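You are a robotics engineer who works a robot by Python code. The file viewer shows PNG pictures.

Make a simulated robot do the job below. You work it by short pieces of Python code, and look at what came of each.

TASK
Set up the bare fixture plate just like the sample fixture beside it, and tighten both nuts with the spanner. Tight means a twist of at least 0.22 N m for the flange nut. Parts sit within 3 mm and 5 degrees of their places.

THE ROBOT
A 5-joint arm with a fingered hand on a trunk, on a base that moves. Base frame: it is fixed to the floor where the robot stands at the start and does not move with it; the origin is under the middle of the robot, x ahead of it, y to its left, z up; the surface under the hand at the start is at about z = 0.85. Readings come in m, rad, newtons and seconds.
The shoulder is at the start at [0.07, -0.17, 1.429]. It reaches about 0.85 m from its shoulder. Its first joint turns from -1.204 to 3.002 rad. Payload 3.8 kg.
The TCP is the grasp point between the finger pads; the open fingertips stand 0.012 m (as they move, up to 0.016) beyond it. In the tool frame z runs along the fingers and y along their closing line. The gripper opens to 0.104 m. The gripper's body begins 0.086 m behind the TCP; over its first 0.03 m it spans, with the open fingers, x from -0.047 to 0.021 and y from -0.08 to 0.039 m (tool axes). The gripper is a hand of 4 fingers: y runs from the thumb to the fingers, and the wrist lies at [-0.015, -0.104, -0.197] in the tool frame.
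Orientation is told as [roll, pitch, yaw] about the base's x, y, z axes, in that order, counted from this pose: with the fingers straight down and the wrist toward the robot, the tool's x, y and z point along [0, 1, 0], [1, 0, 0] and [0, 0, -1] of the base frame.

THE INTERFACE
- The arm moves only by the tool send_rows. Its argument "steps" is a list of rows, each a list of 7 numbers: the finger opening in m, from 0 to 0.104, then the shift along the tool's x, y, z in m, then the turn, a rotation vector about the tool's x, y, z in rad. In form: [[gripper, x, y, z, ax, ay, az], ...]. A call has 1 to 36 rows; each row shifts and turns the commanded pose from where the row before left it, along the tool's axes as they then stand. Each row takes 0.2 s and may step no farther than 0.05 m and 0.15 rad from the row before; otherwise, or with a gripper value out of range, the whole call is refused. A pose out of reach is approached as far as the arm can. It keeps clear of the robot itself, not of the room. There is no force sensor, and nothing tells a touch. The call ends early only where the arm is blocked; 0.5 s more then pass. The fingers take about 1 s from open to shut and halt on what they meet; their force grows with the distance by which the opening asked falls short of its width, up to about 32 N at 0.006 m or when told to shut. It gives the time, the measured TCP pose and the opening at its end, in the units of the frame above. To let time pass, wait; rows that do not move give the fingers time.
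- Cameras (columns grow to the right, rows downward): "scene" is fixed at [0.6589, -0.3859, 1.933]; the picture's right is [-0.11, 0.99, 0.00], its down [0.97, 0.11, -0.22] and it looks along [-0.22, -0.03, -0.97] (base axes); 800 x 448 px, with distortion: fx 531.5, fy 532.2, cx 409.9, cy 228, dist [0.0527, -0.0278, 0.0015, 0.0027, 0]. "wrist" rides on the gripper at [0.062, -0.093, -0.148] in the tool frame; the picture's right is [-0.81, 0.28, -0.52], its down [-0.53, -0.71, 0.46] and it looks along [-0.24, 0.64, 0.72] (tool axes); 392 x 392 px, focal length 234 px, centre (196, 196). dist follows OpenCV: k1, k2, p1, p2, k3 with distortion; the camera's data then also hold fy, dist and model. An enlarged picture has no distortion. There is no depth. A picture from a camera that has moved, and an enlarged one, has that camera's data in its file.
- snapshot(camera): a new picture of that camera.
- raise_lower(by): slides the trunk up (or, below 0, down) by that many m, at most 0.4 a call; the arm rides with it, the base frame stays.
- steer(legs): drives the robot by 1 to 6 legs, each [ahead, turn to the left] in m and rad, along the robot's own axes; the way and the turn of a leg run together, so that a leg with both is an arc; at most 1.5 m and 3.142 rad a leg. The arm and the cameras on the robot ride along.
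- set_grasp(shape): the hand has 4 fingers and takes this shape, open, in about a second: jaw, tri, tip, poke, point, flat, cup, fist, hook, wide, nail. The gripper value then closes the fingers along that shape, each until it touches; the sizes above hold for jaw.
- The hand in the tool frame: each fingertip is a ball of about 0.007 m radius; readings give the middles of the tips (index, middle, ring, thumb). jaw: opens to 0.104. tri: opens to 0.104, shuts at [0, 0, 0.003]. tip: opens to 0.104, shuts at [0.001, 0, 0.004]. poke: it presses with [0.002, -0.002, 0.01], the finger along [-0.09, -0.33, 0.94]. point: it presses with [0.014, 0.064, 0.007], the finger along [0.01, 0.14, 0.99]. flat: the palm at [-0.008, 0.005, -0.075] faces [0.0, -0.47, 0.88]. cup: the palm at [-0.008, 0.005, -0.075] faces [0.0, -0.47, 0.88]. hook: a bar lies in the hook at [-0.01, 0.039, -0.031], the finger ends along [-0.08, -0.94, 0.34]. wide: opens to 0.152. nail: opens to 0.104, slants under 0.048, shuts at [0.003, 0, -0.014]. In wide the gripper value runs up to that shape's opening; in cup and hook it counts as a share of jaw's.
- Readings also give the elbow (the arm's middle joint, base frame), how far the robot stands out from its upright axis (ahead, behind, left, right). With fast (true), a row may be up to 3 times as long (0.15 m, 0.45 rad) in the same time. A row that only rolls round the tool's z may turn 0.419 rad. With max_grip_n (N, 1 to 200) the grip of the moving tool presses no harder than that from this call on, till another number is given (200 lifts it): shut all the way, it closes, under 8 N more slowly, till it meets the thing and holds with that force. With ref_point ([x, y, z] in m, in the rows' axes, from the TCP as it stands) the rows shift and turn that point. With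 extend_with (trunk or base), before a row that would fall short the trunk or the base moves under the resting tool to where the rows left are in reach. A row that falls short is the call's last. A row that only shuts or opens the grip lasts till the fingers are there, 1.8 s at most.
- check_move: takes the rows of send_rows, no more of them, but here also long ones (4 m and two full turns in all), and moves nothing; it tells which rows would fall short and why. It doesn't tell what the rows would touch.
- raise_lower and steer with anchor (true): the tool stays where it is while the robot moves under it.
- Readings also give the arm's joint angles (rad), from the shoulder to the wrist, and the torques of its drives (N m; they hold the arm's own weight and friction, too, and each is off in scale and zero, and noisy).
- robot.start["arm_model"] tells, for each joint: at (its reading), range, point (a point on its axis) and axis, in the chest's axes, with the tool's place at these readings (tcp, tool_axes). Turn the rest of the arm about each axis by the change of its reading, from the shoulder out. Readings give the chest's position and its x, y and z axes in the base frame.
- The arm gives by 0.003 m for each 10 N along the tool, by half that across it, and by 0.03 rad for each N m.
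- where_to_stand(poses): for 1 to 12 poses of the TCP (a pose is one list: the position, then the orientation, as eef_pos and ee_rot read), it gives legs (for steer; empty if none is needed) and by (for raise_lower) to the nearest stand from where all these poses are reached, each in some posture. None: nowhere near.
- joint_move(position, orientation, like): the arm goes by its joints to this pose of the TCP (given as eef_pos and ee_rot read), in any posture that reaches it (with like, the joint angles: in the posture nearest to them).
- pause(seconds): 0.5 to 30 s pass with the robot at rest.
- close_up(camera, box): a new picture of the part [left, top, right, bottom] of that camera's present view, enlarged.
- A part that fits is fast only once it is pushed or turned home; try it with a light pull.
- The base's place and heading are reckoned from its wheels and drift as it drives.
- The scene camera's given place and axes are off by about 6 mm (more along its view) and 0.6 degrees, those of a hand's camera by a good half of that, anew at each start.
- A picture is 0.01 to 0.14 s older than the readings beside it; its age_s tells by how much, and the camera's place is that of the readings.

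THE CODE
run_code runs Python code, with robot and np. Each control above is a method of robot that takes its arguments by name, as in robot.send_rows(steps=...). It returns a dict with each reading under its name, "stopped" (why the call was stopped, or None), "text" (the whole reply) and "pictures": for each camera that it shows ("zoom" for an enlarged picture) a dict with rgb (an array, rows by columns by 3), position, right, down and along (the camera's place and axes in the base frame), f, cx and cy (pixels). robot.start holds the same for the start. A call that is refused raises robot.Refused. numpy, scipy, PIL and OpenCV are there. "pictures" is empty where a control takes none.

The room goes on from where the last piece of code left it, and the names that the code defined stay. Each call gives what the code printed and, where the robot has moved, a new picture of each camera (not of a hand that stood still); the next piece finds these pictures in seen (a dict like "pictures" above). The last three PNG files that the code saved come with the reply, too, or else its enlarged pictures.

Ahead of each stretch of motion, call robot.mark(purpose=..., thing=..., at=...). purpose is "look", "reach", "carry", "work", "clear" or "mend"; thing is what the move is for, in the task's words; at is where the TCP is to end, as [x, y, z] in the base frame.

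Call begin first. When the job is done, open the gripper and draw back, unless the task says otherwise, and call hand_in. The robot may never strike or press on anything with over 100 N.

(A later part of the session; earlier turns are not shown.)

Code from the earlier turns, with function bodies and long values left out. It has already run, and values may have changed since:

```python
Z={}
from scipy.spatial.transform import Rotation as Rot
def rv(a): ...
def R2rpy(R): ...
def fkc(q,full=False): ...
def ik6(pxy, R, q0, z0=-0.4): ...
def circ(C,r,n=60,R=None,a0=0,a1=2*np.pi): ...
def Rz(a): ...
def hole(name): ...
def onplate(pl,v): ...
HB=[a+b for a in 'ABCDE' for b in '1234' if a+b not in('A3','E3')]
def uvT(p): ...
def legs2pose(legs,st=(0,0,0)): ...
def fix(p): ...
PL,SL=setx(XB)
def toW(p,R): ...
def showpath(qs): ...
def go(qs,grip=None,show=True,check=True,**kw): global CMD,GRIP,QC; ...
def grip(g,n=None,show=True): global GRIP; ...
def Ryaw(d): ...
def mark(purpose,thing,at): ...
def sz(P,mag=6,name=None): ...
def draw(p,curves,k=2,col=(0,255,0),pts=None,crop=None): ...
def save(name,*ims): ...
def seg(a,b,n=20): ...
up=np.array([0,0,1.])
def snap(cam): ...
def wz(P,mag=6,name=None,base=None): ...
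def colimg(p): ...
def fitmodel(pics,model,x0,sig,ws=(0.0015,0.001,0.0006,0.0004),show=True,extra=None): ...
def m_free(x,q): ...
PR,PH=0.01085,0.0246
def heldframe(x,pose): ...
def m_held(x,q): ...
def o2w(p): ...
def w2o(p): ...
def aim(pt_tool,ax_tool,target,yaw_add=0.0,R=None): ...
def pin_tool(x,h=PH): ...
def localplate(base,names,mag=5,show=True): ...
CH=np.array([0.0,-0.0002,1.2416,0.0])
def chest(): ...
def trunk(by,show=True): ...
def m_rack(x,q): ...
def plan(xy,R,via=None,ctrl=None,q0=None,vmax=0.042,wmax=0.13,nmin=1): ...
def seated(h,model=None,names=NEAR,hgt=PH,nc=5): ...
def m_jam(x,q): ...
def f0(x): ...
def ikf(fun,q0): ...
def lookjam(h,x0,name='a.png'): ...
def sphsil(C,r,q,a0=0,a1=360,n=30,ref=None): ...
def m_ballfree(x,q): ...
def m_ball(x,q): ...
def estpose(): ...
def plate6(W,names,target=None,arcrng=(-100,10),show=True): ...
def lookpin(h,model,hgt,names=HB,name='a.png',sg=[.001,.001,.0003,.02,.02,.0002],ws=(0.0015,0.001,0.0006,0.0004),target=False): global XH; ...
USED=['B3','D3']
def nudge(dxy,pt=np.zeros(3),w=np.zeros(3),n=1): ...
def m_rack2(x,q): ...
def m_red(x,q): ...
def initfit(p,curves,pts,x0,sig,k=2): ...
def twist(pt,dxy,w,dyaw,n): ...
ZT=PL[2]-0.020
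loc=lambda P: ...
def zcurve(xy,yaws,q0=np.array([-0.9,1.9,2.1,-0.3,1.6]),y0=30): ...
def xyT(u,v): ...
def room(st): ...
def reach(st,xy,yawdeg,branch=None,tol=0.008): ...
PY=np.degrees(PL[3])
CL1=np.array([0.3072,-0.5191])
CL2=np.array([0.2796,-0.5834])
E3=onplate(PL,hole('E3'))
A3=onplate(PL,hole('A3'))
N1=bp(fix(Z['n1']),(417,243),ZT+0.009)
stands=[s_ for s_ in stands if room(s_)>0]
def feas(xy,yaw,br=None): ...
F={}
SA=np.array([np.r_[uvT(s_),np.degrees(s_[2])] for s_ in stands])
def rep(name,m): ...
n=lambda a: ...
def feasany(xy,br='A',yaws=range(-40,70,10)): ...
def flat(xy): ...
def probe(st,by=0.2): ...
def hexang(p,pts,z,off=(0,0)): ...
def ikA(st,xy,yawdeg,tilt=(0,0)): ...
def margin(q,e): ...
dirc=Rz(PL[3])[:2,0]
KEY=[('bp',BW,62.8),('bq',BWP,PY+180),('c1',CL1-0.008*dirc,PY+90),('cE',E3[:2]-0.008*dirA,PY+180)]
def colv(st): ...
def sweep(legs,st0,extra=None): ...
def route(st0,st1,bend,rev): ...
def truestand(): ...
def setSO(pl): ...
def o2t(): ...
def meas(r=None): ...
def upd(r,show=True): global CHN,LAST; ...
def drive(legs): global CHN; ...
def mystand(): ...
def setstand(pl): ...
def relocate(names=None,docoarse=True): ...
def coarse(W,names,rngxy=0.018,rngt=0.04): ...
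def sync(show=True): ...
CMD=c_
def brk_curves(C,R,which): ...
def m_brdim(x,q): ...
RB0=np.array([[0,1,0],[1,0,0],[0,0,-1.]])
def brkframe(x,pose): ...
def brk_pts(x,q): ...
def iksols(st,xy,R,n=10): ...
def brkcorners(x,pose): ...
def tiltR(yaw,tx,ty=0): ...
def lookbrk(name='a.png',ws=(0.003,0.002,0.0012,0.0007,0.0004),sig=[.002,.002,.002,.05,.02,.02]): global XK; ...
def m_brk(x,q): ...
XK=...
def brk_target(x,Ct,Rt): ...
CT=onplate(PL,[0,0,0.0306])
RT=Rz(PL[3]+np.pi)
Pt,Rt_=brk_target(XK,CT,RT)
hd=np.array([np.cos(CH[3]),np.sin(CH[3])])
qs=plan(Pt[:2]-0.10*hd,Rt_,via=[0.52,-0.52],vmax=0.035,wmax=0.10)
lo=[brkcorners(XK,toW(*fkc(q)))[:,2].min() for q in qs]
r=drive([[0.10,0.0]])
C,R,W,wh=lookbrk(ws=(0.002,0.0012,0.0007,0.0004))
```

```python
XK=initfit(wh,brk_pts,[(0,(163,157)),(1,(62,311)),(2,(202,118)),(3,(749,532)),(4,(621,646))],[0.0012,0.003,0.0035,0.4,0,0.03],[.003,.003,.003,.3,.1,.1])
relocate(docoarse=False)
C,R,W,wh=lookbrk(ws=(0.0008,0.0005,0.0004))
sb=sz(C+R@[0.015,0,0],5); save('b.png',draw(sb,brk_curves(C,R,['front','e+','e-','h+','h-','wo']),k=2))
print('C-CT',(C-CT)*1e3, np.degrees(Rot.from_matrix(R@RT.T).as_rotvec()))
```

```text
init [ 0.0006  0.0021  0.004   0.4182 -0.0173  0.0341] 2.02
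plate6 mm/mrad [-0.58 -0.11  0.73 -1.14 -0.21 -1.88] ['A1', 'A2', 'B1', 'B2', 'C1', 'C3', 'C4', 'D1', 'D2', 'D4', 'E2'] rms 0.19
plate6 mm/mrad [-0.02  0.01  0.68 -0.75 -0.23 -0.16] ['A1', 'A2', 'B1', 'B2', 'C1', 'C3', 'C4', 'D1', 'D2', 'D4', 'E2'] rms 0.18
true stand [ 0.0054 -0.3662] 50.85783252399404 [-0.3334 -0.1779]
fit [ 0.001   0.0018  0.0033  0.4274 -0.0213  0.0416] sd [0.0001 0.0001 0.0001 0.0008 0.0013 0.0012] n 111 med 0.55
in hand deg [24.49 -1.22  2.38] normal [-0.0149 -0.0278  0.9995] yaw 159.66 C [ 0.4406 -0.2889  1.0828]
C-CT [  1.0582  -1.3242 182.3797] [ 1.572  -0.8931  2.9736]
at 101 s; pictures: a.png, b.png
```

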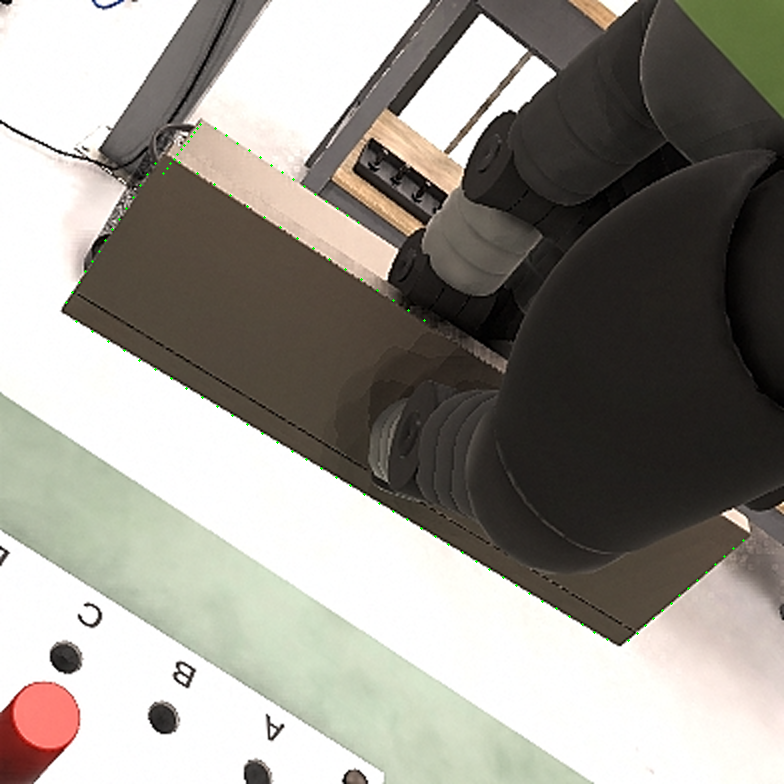

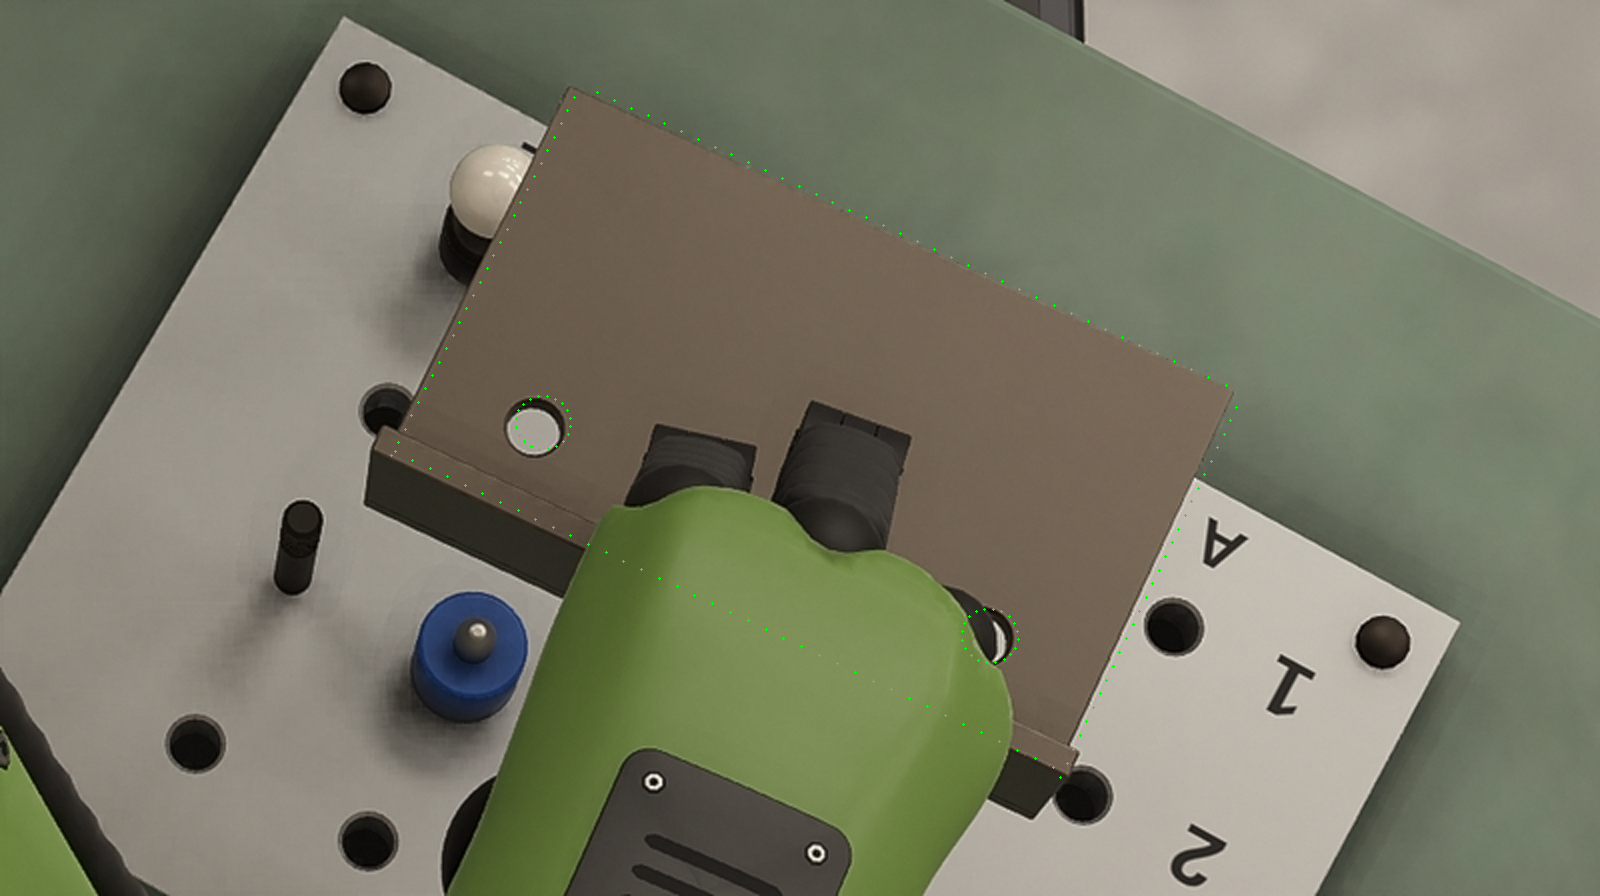

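```python
Pt,Rt_=brk_target(XK,CT,RT); go(plan(Pt[:2],Rt_,nmin=3))
C,R=brkframe(XK,toW(*CMD)); trunk(PL[2]+0.0475-C[2])
def m_brks(x,q):
    C=x[:3]; R=rv(x[3:6])@RT; c=brk_curves(C,R,['front','e+','e-','h+','wo','wb']); return c[:4]+[c[4][28:],c[5][28:]]
def lookboth():
    F_,Rp=plate6(snap('wrist'),[h for h in HB if h not in USED])
    C,R,W,wh=lookbrk(ws=(0.003,0.002,0.0012,0.0007,0.0004))
    print('wrist holes mm',[((C+R@[0,s_*0.04,-0.0057]-F_(h))*1e3).round(2) for s_,h in((1,'D3'),(-1,'B3'))])
    sb=sz(C+R@[0.01,0,0],6); x=fitmodel([sb],m_brks,np.r_[C,Rot.from_matrix(R@RT.T).as_rotvec()],[.002,.002,.0007,.003,.003,.02],ws=(0.002,0.0012,0.0007,0.0004))
    C2_,R2=x[:3],rv(x[3:])@RT; print('scene holes mm',[((C2_+R2@[0,s_*0.04,-0.0057]-onplate(PL,hole(h)))*1e3).round(2) for s_,h in((1,'D3'),(-1,'B3'))])
    save('b.png',draw(sb,m_brks(x,fix(sb)),k=1)); return C,R,C2_,R2,F_
C,R,C2_,R2,F_=lookboth()
```

```text
t 103.1 stop None pos [ 0.4616 -0.2969  1.1026] rpy [  0.63 -24.81 159.29] open 0.0027 err mm [-0.4 -1.  -0.7] deg [0.21 0.24 0.29] tq [10.59  8.25 -1.09  1.72  0.13]
t 105.6 stop None pos [ 0.4615 -0.2967  0.9329] rpy [  0.92 -24.87 158.95] open 0.0028 err mm [-0.4 -0.8 -0.3] deg [-0.01  0.39  0.07] tq [11.    8.19 -1.21  1.82  0.18]
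plate6 mm/mrad [ 0.94  1.37  0.32 -0.95  1.   -3.21] ['A4', 'B4', 'C3', 'C4', 'E2', 'E4'] rms 0.17
fit [ 0.0008  0.0008  0.0028  0.3988 -0.037   0.0277] sd [0.     0.0001 0.0001 0.0009 0.0011 0.0009] n 112 med 0.55
in hand deg [22.85 -2.12  1.59] normal [ 0.0268 -0.0272  0.9993] yaw 157.34 C [ 0.4402 -0.2878  0.918 ]
wrist holes mm [array([ 0.04, -1.69, 41.52]), array([-0.99, -1.26, 42.81])]
fit [ 0.4396 -0.2895  0.9201  0.0256  0.0276  0.0184] sd [0.0001 0.     0.0003 0.0025 0.0015 0.0008] n 138 med 0.42
scene holes mm [array([ 0.56, -2.09, 44.14]), array([-0.78, -1.53, 45.17])]
at 106 s; pictures: scene, wrist, a.png, b.png
```

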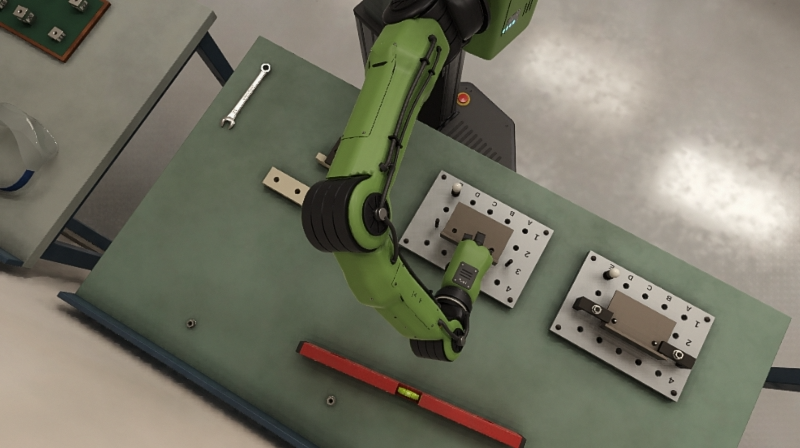

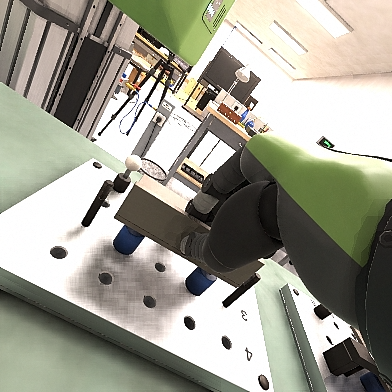

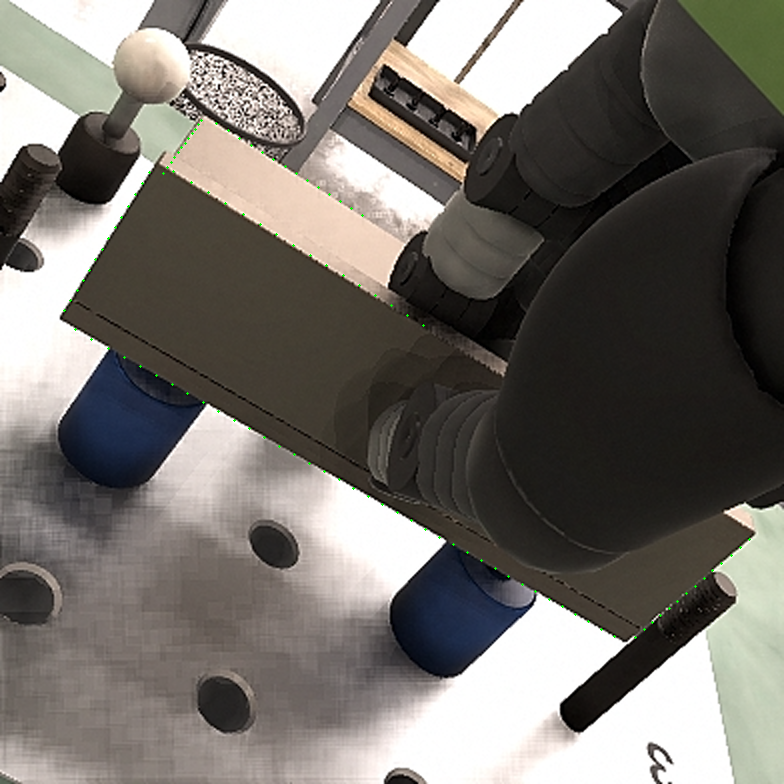

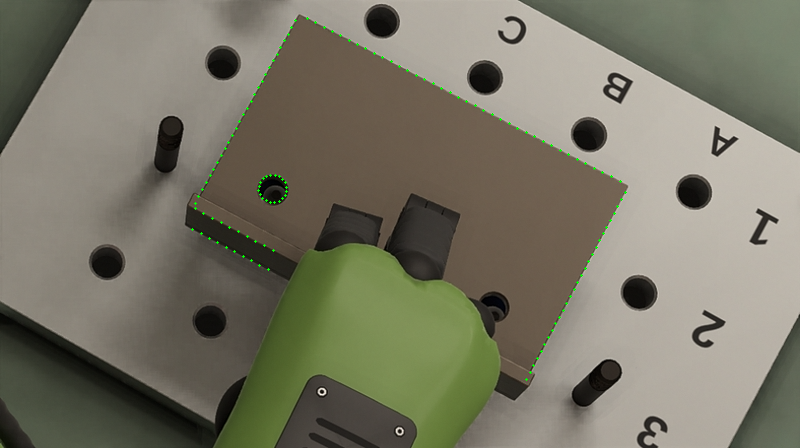

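```python
P,Rr=toW(*CMD); Cb,Rb_=brkframe(XK,(P,Rr)); ptb=Rr.T@(Cb+Rb_@[0,0,-0.0057]-P)
w=np.cross(R[:,2],up)*0.7+np.array([0,0,-np.radians(0.85)])
dz=nudge(np.array([0.0003,0.0016]),ptb,w,n=2); print(dz)
C,R,C2_,R2,F_=lookboth()
```

```text
t 106.5 stop None pos [ 0.4614 -0.2945  0.9262] rpy [  1.38 -23.61 158.03] open 0.003 err mm [-0.3 -0.2  0.4] deg [0.23 0.45 0.18] tq [10.47  8.17 -1.48  1.77  0.18]
-0.00802840815478012
plate6 mm/mrad [ 1.66  1.43  0.8  -0.54  0.23  0.06] ['A4', 'B4', 'C3', 'E2', 'E4'] rms 0.19
fit [ 0.0007  0.0009  0.0031  0.394  -0.039   0.0297] sd [0.     0.0001 0.0001 0.0008 0.001  0.0008] n 113 med 0.5
in hand deg [22.57 -2.24  1.7 ] normal [ 0.0125 -0.0159  0.9998] yaw 156.46 C [ 0.4401 -0.2857  0.9101]
wrist holes mm [array([-1.31,  0.57, 33.39]), array([-1.  ,  0.43, 34.21])]
fit [ 0.4392 -0.2876  0.9122  0.014   0.0133  0.0015] sd [0.0001 0.     0.0003 0.0024 0.0015 0.0007] n 136 med 0.12
scene holes mm [array([-0.4 ,  0.01, 36.43]), array([-0.5 ,  0.05, 37.03])]
at 106 s; pictures: scene, wrist, a.png, b.png
```

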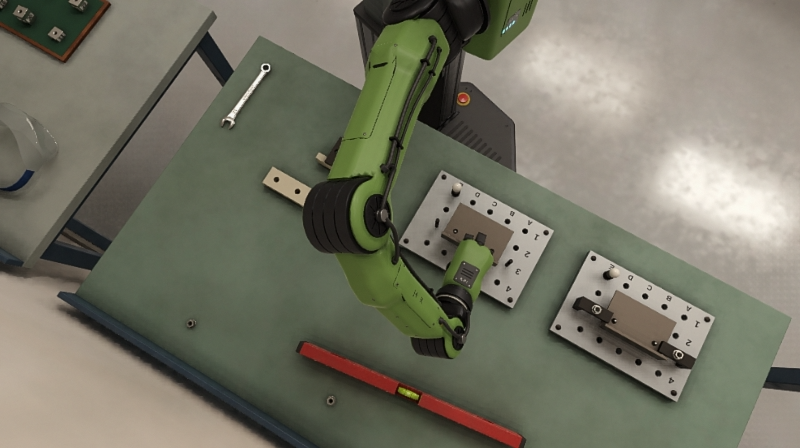

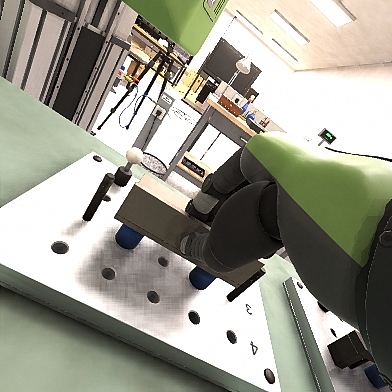

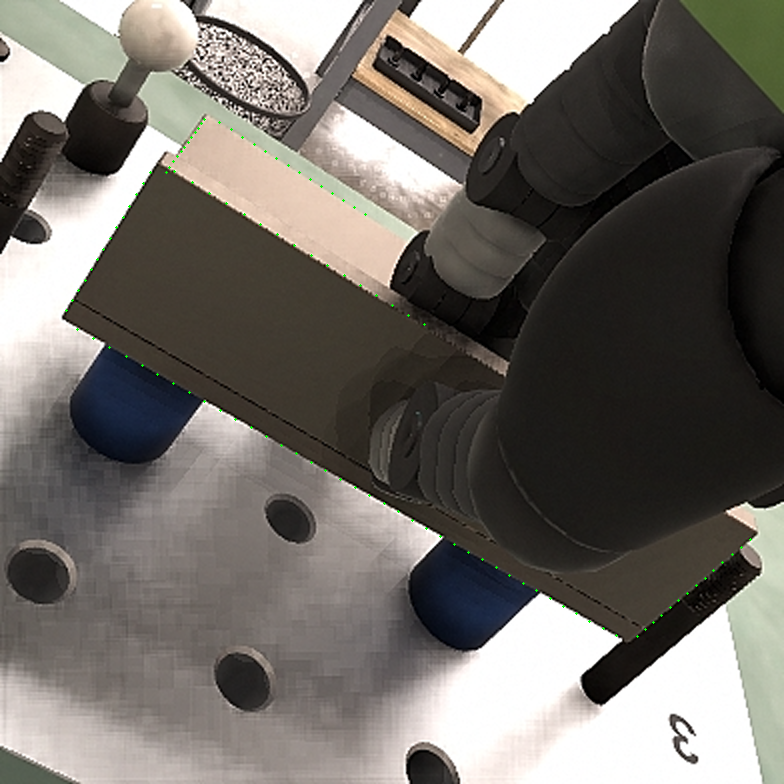

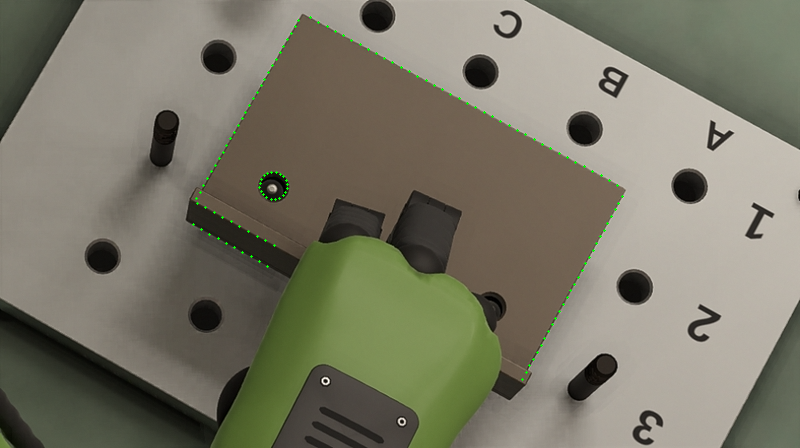

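```python
trunk(-0.0115)
C,R,C2_,R2,F_=lookboth()
```

```text
t 107.4 stop None pos [ 0.4621 -0.2953  0.9154] rpy [  1.38 -23.38 157.92] open 0.0033 err mm [ 0.3 -1.1  1.1] deg [0.15 0.23 0.07] tq [ 8.95  7.13 -0.97  0.81  0.  ]
plate6 mm/mrad [ 1.02  1.51 -0.87 -1.    0.06 -1.64] ['A4', 'B4', 'C3', 'E2', 'E4'] rms 0.28
fit [ 0.0008  0.0004  0.0022  0.3322 -0.0295  0.0239] sd [0.     0.0001 0.0001 0.0008 0.001  0.0008] n 113 med 0.52
in hand deg [19.03 -1.69  1.37] normal [ 0.069  -0.0305  0.9971] yaw 156.75 C [ 0.4403 -0.2863  0.9007]
wrist holes mm [array([-0.6 , -0.06, 25.99]), array([-0.78,  0.02, 26.12])]
fit [ 0.4394 -0.2878  0.9035  0.0306  0.0702 -0.0013] sd [0.0001 0.     0.0003 0.0025 0.0016 0.0007] n 138 med 0.09
scene holes mm [array([-0.62, -0.02, 28.04]), array([-0.52, -0.06, 28.07])]
at 107 s; pictures: scene, wrist, a.png, b.png
```

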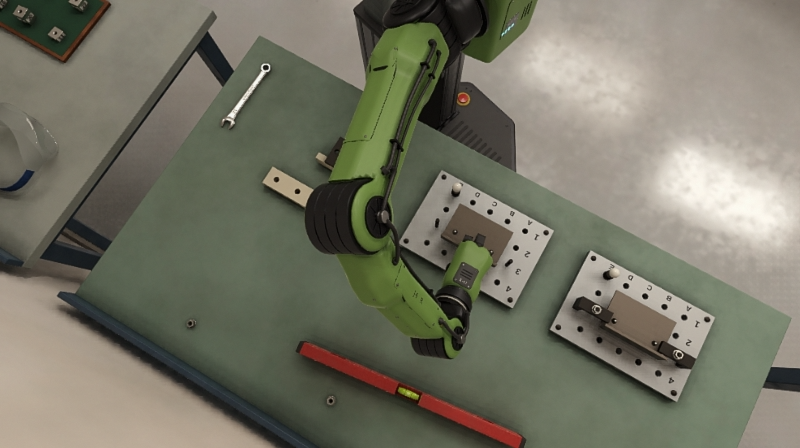

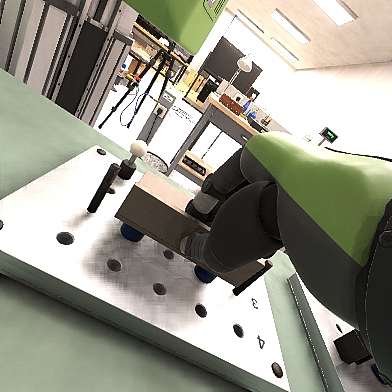

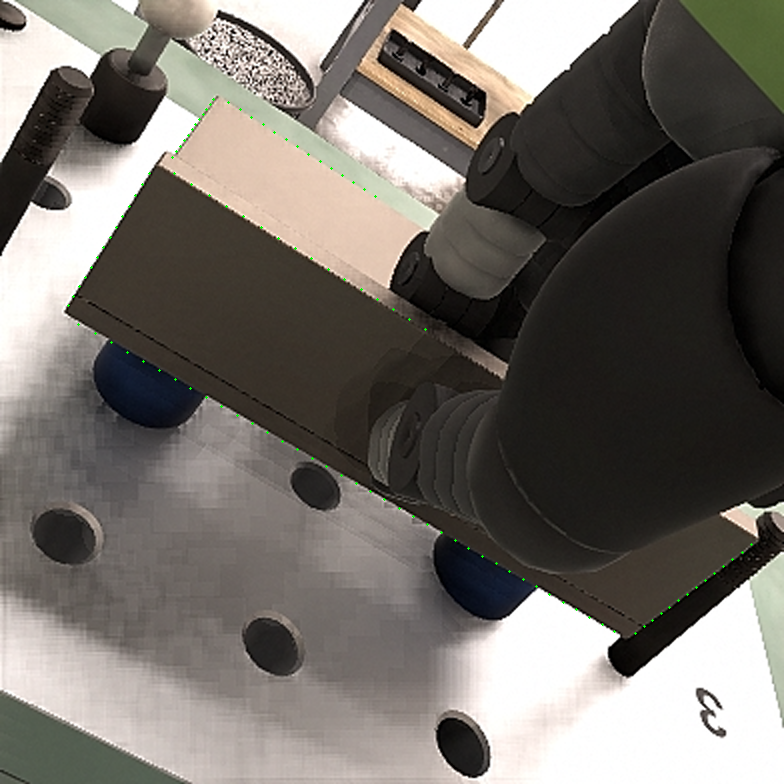

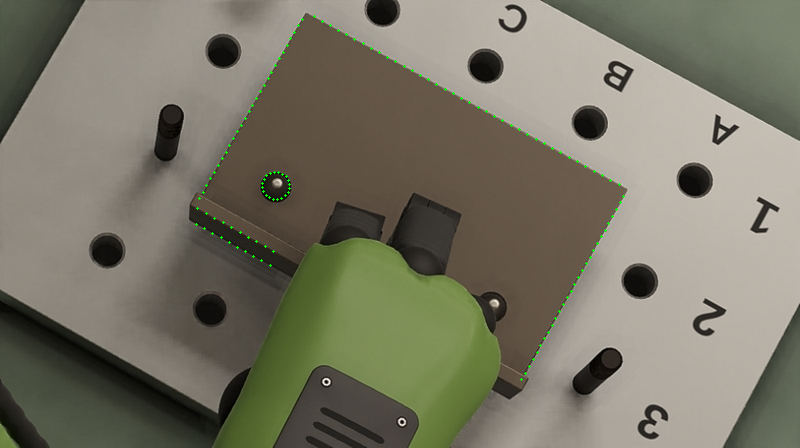

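```python
mark('clear','angle bracket',toW(*CMD)[0]+[0,0,0.06])
grip(0.04)
XK0=XK.copy(); P,Rr=estpose(); Rb=Rr.T@RT; XK=np.r_[Rr.T@(CT+RT@[-0.0209,0,0.0137]-P),Rot.from_matrix(Rb@RB0.T).as_rotvec()]
C,R,C2_,R2,F_=lookboth()
```

```text
t 109.2 stop None pos [ 0.4631 -0.2945  0.9144] rpy [  1.26 -23.38 157.92] open 0.0396 err mm [ 1.3 -0.2  0.1] deg [0.24 0.19 0.03] tq [ 9.58  7.58 -1.28  0.8   0.08]
   tips [[0.0081, 0.0273, 0.0035], [-0.0087, 0.0267, 0.0043], [-0.0251, -0.0069, -0.0562], [0.0004, -0.0289, 0.0022]]
plate6 mm/mrad [ 1.92  2.11  0.32 -0.57 -0.16 -1.86] ['A4', 'B4', 'C3', 'C4', 'D4', 'E4'] rms 0.29
fit [0.0008 0.0037 0.0034 0.4159 0.0035 0.0007] sd [0.0001 0.0001 0.0001 0.0007 0.0014 0.0012] n 91 med 0.58
in hand deg [23.83  0.2   0.04] normal [0.0015 0.0249 0.9997] yaw 158.43 C [ 0.438  -0.286   0.8988]
wrist holes mm [array([-2.29, -1.13, 23.95]), array([-4.67, -0.17, 22.09])]
fit [ 0.4395 -0.2878  0.9023 -0.021   0.0024  0.0021] sd [0.0001 0.0001 0.0004 0.0024 0.0015 0.0008] n 138 med 0.51
scene holes mm [array([ 0.  , -0.36, 27.6 ]), array([-0.15, -0.31, 25.98])]
at 109 s; pictures: scene, wrist, a.png, b.png
```

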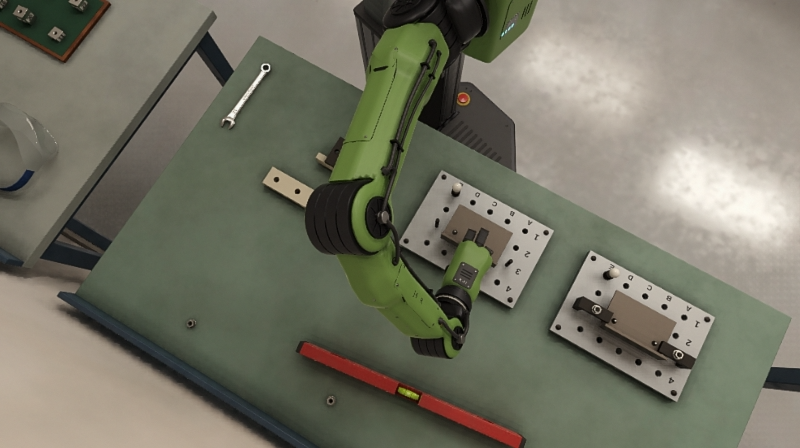

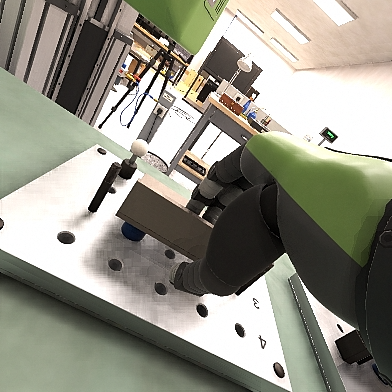

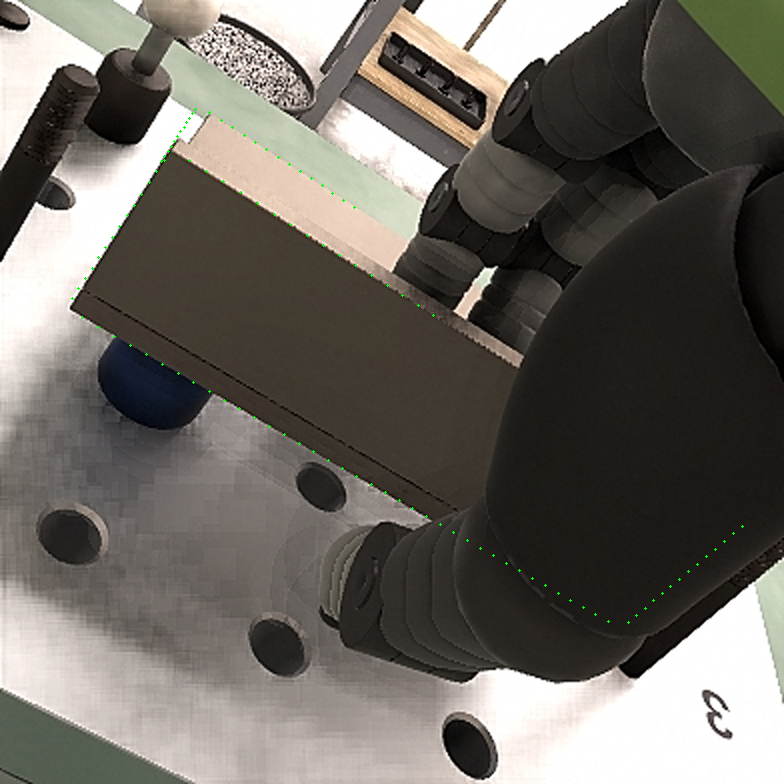

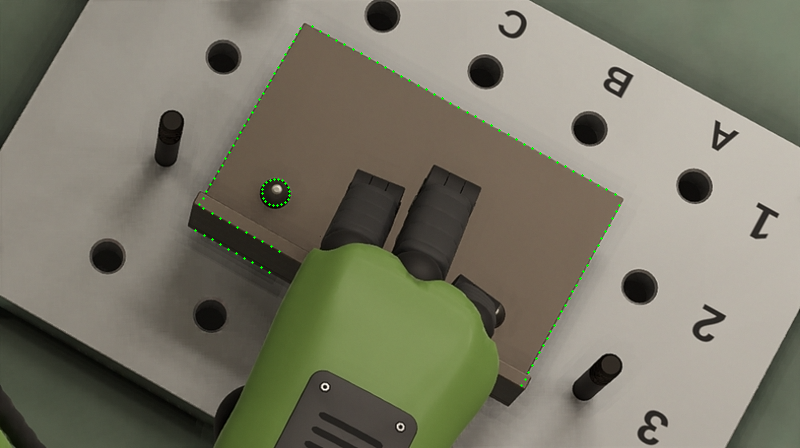

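```python
rep('A place & n2 & fA',F['A',0]&F['n2']&F['fA'])
m=F['A',0]&F['n2']&F['fA']
for i in np.where(m)[0]:
    s_=stands[i]; r_=reach(s_,A3,PY); print(SA[i].round(3),Rz(-s_[2])[:2,:2]@(A3[:2]-np.array(s_[:2])),r_.round(2),reach(s_,CL2-0.008*dirc,PY+90) is not None)
for bk in(0.10,0.12,0.14):
    st=legs2pose([[-bk,0]],mystand()); print(bk,uvT(st),np.linalg.norm(xyT(-0.68,0.05)-st[:2]),Rz(-st[2])[:2,:2]@(E3[:2]-st[:2]))
    for nm,xy,y in KEY[2:]+[('n1',N1,37.4),('c2',CL2-0.008*dirc,PY+90)]:
        q,z,e=ikA(st,xy,y); print('  ',nm,q.round(2),round(z,3),round(e,4),round(margin(q,e),3))
```

```text
A place & n2 & fA 22 min [ -0.09  -0.27 -20.  ] max [ 0.3  -0.12 30.  ] mean [ 0.09 -0.22  6.36]
[-0.09  -0.275 30.   ] [ 0.3411 -0.3237] [-0.24  0.62  2.45 -1.89  1.21  0.34 -0.33 -0.36] False
[-0.06  -0.275 25.   ] [ 0.3455 -0.3126] [-0.27  0.61  2.45 -1.82  1.15  0.34 -0.32 -0.37] False
[-0.03  -0.275 20.   ] [ 0.3508 -0.303 ] [-0.28  0.58  2.45 -1.77  1.06  0.35 -0.31 -0.37] False
[-0.03  -0.275 25.   ] [ 0.323  -0.3325] [-0.43  0.69  2.39 -1.63  1.27  0.32 -0.34 -0.41] False
[ 0.    -0.275 20.   ] [ 0.3301 -0.3248] [-0.43  0.66  2.39 -1.59  1.18  0.33 -0.33 -0.41] False
[ 0.03 -0.25 15.  ] [ 0.3189 -0.3026] [-0.47  0.66  2.45 -1.57  1.13  0.32 -0.31 -0.4 ] False
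[ 0.03 -0.25 20.  ] [ 0.2913 -0.3293] [-0.63  0.82  2.45 -1.5   1.4   0.29 -0.34 -0.41] False
[ 0.06 -0.25 15.  ] [ 0.3002 -0.3261] [-0.57  0.74  2.39 -1.43  1.24  0.3  -0.33 -0.42] False
[ 0.09 -0.25 10.  ] [ 0.3108 -0.3237] [-0.55  0.68  2.33 -1.34  1.11  0.32 -0.32 -0.44] False
[ 0.09  -0.225  0.   ] [ 0.3394 -0.2548] [-0.4   0.45  2.45 -1.5   0.73  0.34 -0.26 -0.4 ] False
[ 0.09  -0.225  5.   ] [ 0.3159 -0.2834] [-0.52  0.61  2.45 -1.44  0.96  0.31 -0.29 -0.41] False
[ 0.09  -0.225 10.   ] [ 0.29   -0.3098] [-0.65  0.8   2.45 -1.38  1.24  0.29 -0.32 -0.42] False
[ 0.12  -0.225  0.   ] [ 0.3274 -0.2822] [-0.5   0.52  2.39 -1.35  0.82  0.32 -0.28 -0.43] False
[ 0.12  -0.225  5.   ] [ 0.3016 -0.3097] [-0.64  0.74  2.39 -1.28  1.12  0.3  -0.31 -0.43] False
[ 0.12 -0.2   0.  ] [ 0.3045 -0.2722] [-0.59  0.61  2.45 -1.34  0.91  0.3  -0.28 -0.42] False
[ 0.15 -0.2  -5.  ] [ 0.3175 -0.2731] [-0.55  0.49  2.27 -1.15  0.73  0.32 -0.28 -0.47] False
[ 0.15 -0.2   0.  ] [ 0.2925 -0.2997] [-0.7   0.77  2.39 -1.19  1.09  0.29 -0.31 -0.44] False
[ 0.15  -0.175 -5.   ] [ 0.2938 -0.2651] [-0.62  0.57  2.45 -1.27  0.82  0.29 -0.27 -0.43] False
[ 0.18 -0.2  -5.  ] [ 0.3079 -0.3015] [-0.62  0.57  2.15 -0.97  0.82  0.3  -0.3  -0.51] False
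[  0.18   -0.175 -10.   ] [ 0.3087 -0.2677] [-0.6   0.44  2.21 -1.01  0.63  0.3  -0.26 -0.5 ] False
[  0.27  -0.15 -15.  ] [ 0.2927 -0.325 ] [-0.89  1.18  2.33 -0.87  1.32  0.29 -0.33 -0.44] False
[  0.3    -0.125 -20.   ] [ 0.2931 -0.3266] [-0.91  1.2   2.27 -0.75  1.27  0.29 -0.33 -0.45] False
0.1 [-0.4298 -0.2047] 0.3570923416404682 [ 0.3581 -0.3089]
   c1 [-1.08  0.89  1.99 -0.2   0.66] -0.537 0.0 0.074
   cE [-1.11  2.28  1.76  0.68  0.59] -0.387 0.0 0.039
   n1 [-0.92  1.44  0.27  1.16  1.63] -0.307 0.0 0.02
   c2 [-1.12  0.77  1.78  0.03  0.53] -0.577 0.0 0.035
0.12 [-0.449  -0.2101] 0.34785295707477737 [ 0.3781 -0.3089]
   c1 [-1.06  0.96  2.03 -0.26  0.72] -0.524 0.0 0.09
   cE [-1.06  2.31  1.73  0.74  0.64] -0.366 0.0 0.088
   n1 [-0.92  1.47  0.31  1.12  1.66] -0.305 0.0 0.059
   c2 [-1.1   0.81  1.82 -0.02  0.57] -0.568 0.0 0.048
0.14 [-0.4683 -0.2154] 0.33954148352309027 [ 0.3981 -0.3089]
   c1 [-1.05  1.02  2.07 -0.3   0.79] -0.51 0.0 0.107
   cE [-1.01  2.34  1.7   0.81  0.68] -0.341 0.0 0.141
   n1 [-0.93  1.5   0.34  1.09  1.69] -0.3 0.0 0.087
   c2 [-1.09  0.85  1.86 -0.07  0.62] -0.559 0.0 0.062
at 109 s; pictures: none, as the robot has not moved
```

```python
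print(CH); trunk(1.462-CH[2])
mark('reach','first clamp',[*(CL1-0.008*dirc),0.889])
drive([[-0.12,0.0]])
relocate(docoarse=False,names=['A1','B1','C1','D1','A2','E2','A4','B4','C4','D4','E4'])
CMD=sync()
qs=plan(CL1-0.008*dirc,Ryaw(PY+90),via=[0.37,-0.44]); showpath(qs)
```

```text
[ 0.0054 -0.3662  1.1835  0.8876]
t 112.9 stop None pos [ 0.4613 -0.2953  1.1911] rpy [  1.38 -23.38 158.03] open 0.0396 err mm [-0.4 -1.1 -1.7] deg [0.15 0.23 0.19] tq [ 9.97  7.61 -0.96  0.9   0.13]
t 114.2 stop None pos [ 0.3852 -0.3891  1.1902] rpy [  1.38 -23.38 157.85] open 0.0396 err mm [-0.8 -1.7 -2.6] deg [0.15 0.23 0.  ] tq [ 9.23  7.58 -1.45  0.91  0.11]
plate6 mm/mrad [ 0.35 -0.34  0.59 -0.04  0.18 -2.57] ['B1', 'C1', 'D1', 'E2'] rms 0.2
plate6 mm/mrad [-0.01 -0.01  0.56  0.1   0.14 -0.28] ['B1', 'D1', 'E2'] rms 0.19
true stand [-0.0702 -0.4604] 51.021156586409425 [-0.45   -0.2095]
sync d mm [-3.11 -0.67 -0.73] deg [ 0.22  -0.073  0.162] [1. 1. 1.]
   [ 0.386 -0.389  1.186] [  1.8 -22.7 156.1] [-0.91  2.12  1.63  1.27  0.68]
   [ 0.387 -0.392  1.173] [  2.4 -22.  152.7] [-0.92  2.09  1.63  1.22  0.7 ]
   [ 0.387 -0.396  1.156] [  3.1 -21.  148.2] [-0.94  2.05  1.65  1.15  0.72]
   [ 0.387 -0.401  1.137] [  3.9 -19.7 142.7] [-0.96  2.    1.66  1.06  0.75]
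   [ 0.385 -0.408  1.115] [  4.6 -18.2 136.5] [-0.98  1.94  1.69  0.96  0.78]
   [ 0.383 -0.416  1.092] [  5.2 -16.4 129.7] [-1.    1.87  1.71  0.85  0.8 ]
   [ 0.379 -0.425  1.069] [  5.6 -14.4 122.5] [-1.02  1.8   1.75  0.72  0.83]
   [ 0.373 -0.435  1.047] [  5.7 -12.3 115.1] [-1.04  1.72  1.79  0.59  0.85]
   [ 0.366 -0.445  1.027] [  5.6 -10.2 107.7] [-1.05  1.63  1.83  0.45  0.86]
   [ 0.358 -0.456  1.009] [  5.1  -8.1 100.5] [-1.07  1.54  1.88  0.32  0.87]
   [ 0.348 -0.468  0.994] [ 4.5 -6.2 93.5] [-1.08  1.45  1.92  0.18  0.87]
   [ 0.338 -0.479  0.981] [ 3.6 -4.5 86.9] [-1.08  1.35  1.96  0.06  0.86]
   [ 0.328 -0.489  0.97 ] [ 2.7 -3.  81. ] [-1.08  1.25  2.   -0.04  0.83]
   [ 0.318 -0.499  0.96 ] [ 1.8 -1.9 75.8] [-1.08  1.15  2.02 -0.13  0.81]
   [ 0.31  -0.507  0.95 ] [ 1.  -1.  71.6] [-1.07  1.07  2.03 -0.19  0.77]
   [ 0.304 -0.512  0.943] [ 0.4 -0.3 68.5] [-1.07  1.    2.03 -0.24  0.74]
   [ 0.3   -0.516  0.938] [ 0.   0.  66.7] [-1.06  0.95  2.03 -0.26  0.72]
at 114 s; pictures: scene, wrist, 976_zoom.png, 977_zoom.png, 978_zoom.png
```

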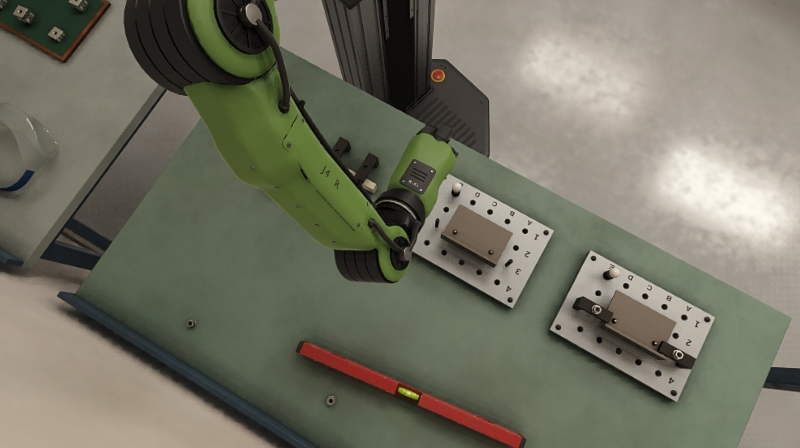

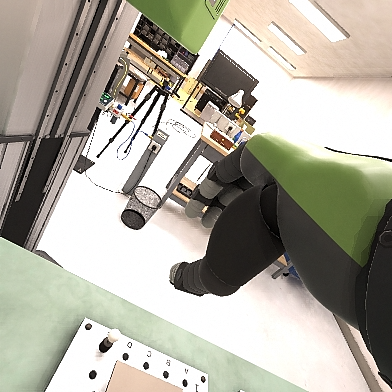

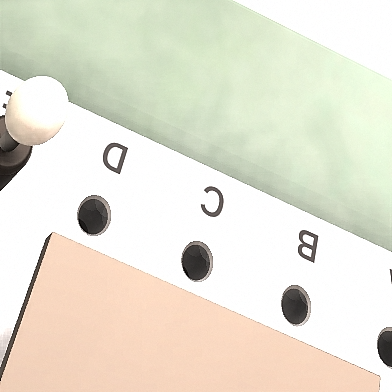

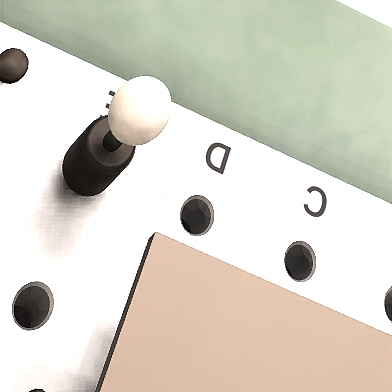

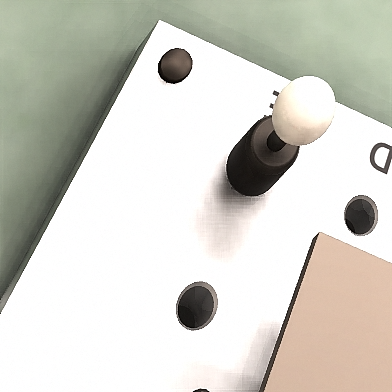

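```python
def checkbrk(pl,name):
    Ct=onplate(pl,[0,0,0.0304]); sb=sz(Ct+RT@[0.012,0,0],6)
    m=lambda x,q:brk_curves(x[:3],rv(x[3:6])@RT,['front','e+','e-','wo','wi'])
    x=fitmodel([sb],m,np.r_[Ct,0,0,0],[.002,.002,.002,.02,.02,.02],ws=(0.0012,0.0007,0.0004),show=False); print(name,((x[:3]-Ct)*1e3).round(2),np.degrees(x[3:]).round(2)); return draw(sb,m(x,fix(sb)),k=1)
save('b.png',checkbrk(PL,'ours'),checkbrk(SL,'sample'))
go(qs,0.045)
# clamp frame: origin at the hole's middle on the top face, x toward the nose
CD=dict(L=0.0312,W=0.011,t=0.009,hl=0.012,H=0.0395,rh=0.0055)
def clp_curves(C,R,which):
    L,Wd,t,hl,H=[CD[k] for k in('L','W','t','hl','H')]
    T=lambda a,b,n=16:C+seg(np.array(a,float),np.array(b,float),n)[1:-1]@R.T
    d={'s+':T([-L,Wd,0],[L,Wd,0],34),'s-':T([-L,-Wd,0],[L,-Wd,0],34),'heel':T([-L,-Wd,0],[-L,Wd,0]),'nose':T([L,-Wd,0],[L,Wd,0]),
       'b+':T([-L+hl,Wd,-t],[L,Wd,-t],26),'b-':T([-L+hl,-Wd,-t],[L,-Wd,-t],26),'hb':T([-L,-Wd,-H],[-L,Wd,-H]),'v+':T([-L,Wd,0],[-L,Wd,-H],20),'v-':T([-L,-Wd,0],[-L,-Wd,-H],20),
       'f+':T([-L,Wd,-H],[-L+hl,Wd,-H],10),'f-':T([-L,-Wd,-H],[-L+hl,-Wd,-H],10),'i+':T([-L+hl,Wd,-t],[-L+hl,Wd,-H]),'i-':T([-L+hl,-Wd,-t],[-L+hl,-Wd,-H]),'h':circ(C,CD['rh'],24,R)}
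    return [d[k] for k in which]
W=snap('wrist'); Cc=np.r_[CL1,ZT+0.04]; wc=wz(Cc-0.008*up-0.008*np.r_[dirc,0],3.2,base=W)
save('a.png',draw(wc,clp_curves(Cc,Rz(PL[3]),['s+','s-','heel','nose','b-','hb','v+','v-','f-','i-','h'])))
```

```text
ours [ 0.4  -0.6   4.07] [-0.16 -0.4  -0.08]
sample [-0.4  -0.28  0.61] [ 0.15 -0.28  0.03]
t 118.2 stop None pos [ 0.3005 -0.514   0.9375] rpy [ 0.06 -0.06 66.75] open 0.0447 err mm [ 0.7  1.9 -0.1] deg [0.08 0.03 0.05] tq [-2.64  5.58  3.57  0.57  0.13]
at 118 s; pictures: scene, wrist, b.png, a.png
```

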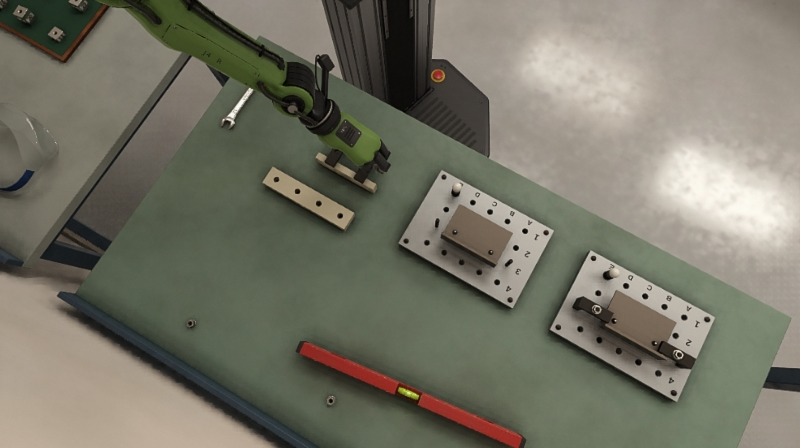

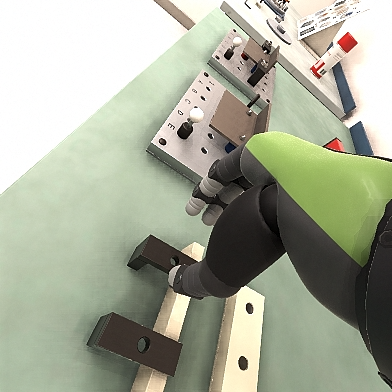

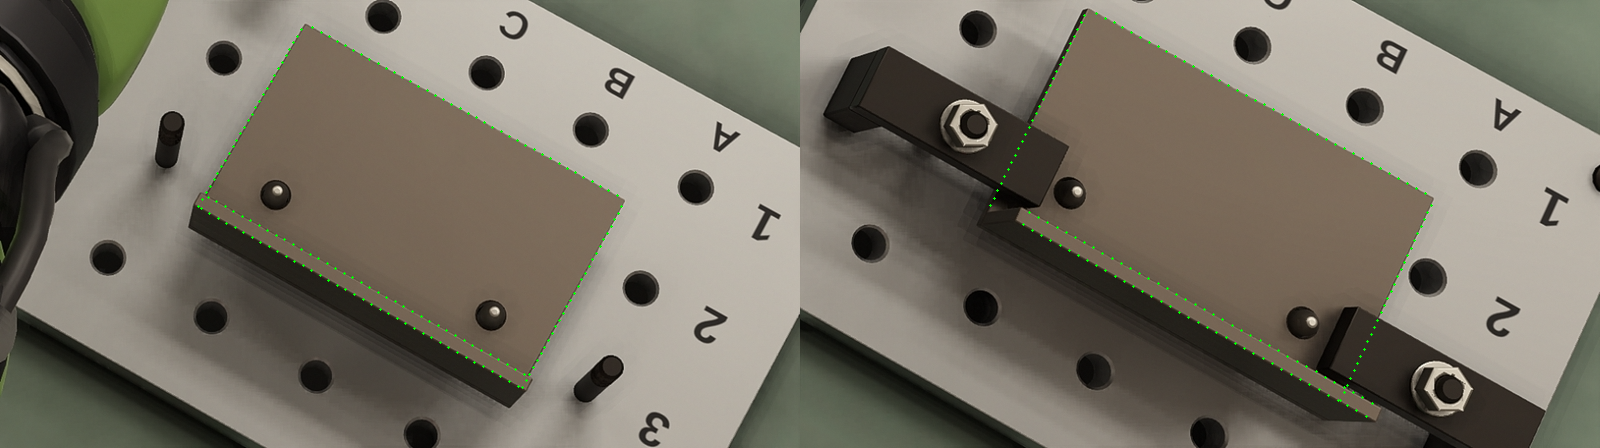

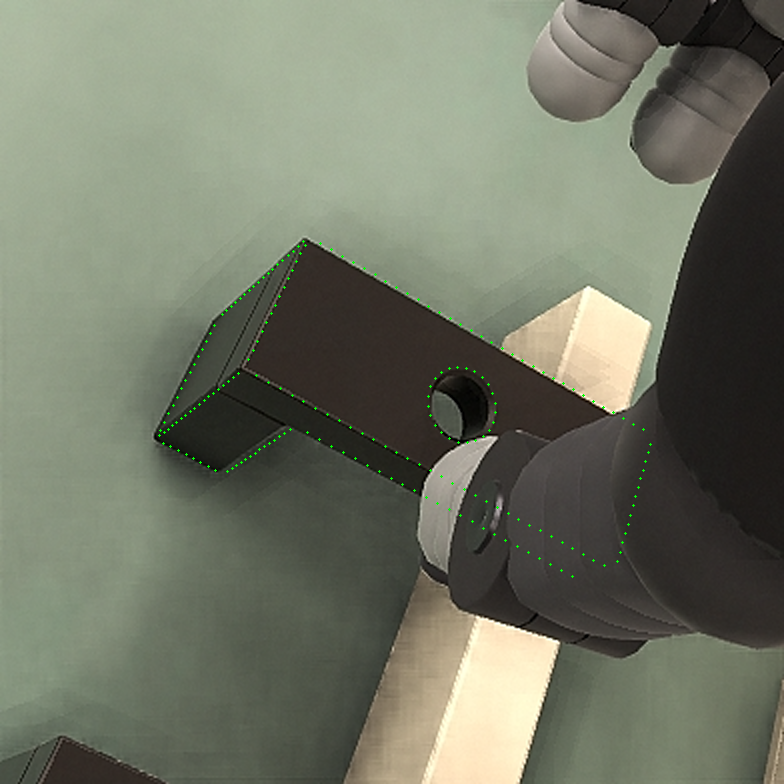

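```python
wq=wz(onplate(PL,[-0.025,-0.03,0.02]),5,base=W); wq2=wz(onplate(SL,[-0.025,-0.03,0.02]),8,base=W)
F_,Rp=plate6(W,['A1','B1','C1','E2','A2','D2'])
save('b.png',draw(wq,brk_curves(F_([0,0,0.0304]),RT,['front','e+','eb+'])+[circ(F_('C2'),PR,20),circ(F_('D3'),PR,20)]),draw(wq2,[]))
def m_cdim(x,q):
    CD.update(L=x[4],W=x[5],t=x[6],hl=x[7],H=x[8],rh=x[9])
    if 'pose' in q:
        c=clp_curves(x[:3],Rz(x[3]),['s+','s-','heel','b-','hb','v+','v-','f-','i-','h']); c[0]=c[0][:26]; c[1]=c[1][:14]; c[3]=c[3][:9]; return c
    return clp_curves(np.r_[x[10:12],ZT+x[8]],Rz(x[12]),['s+','s-','heel','nose','h','f+','v+'])
x0=np.r_[Cc,PL[3],0.0312,0.011,0.009,0.012,0.0395,0.0055,Cc[:2],PL[3]]
x=fitmodel([wc,Z['cl3']],m_cdim,x0,[.002,.002,.001,.02,.001,.0005,.001,.001,.001,.0005,.001,.001,.02],ws=(0.001,0.0007,0.0004)); print(CD); XC0=x
save('a.png',draw(wc,m_cdim(x,fix(wc))),draw(Z['cl3'],m_cdim(x,fix(Z['cl3'])),k=1))
P,R=toW(*CMD); print('hole in tool',R.T@(x[:3]-P),np.degrees(x[3]))
```

```text
plate6 mm/mrad [-0.39  0.36 -0.79 -1.35  0.05  2.95] ['A1', 'B1', 'E2', 'D2'] rms 0.16
fit [ 0.3066 -0.5196  0.8908 -0.4079  0.0315  0.0108  0.0097  0.0113  0.04    0.0053  0.307  -0.5191 -0.4073] sd [0.0001 0.0001 0.0003 0.0016 0.     0.     0.0002 0.0001 0.0002 0.     0.0001 0.     0.0011] n 314 med 0.4
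{'L': np.float64(0.03152011185785903), 'W': np.float64(0.010801397059799387), 't': np.float64(0.009736845259354051), 'hl': np.float64(0.011304986395381383), 'H': np.float64(0.04002425151651803), 'rh': np.float64(0.0052855326725724594)}
hole in tool [-0.0077 -0.0007  0.0468] -23.373418547884633
at 118 s; pictures: b.png, a.png
```

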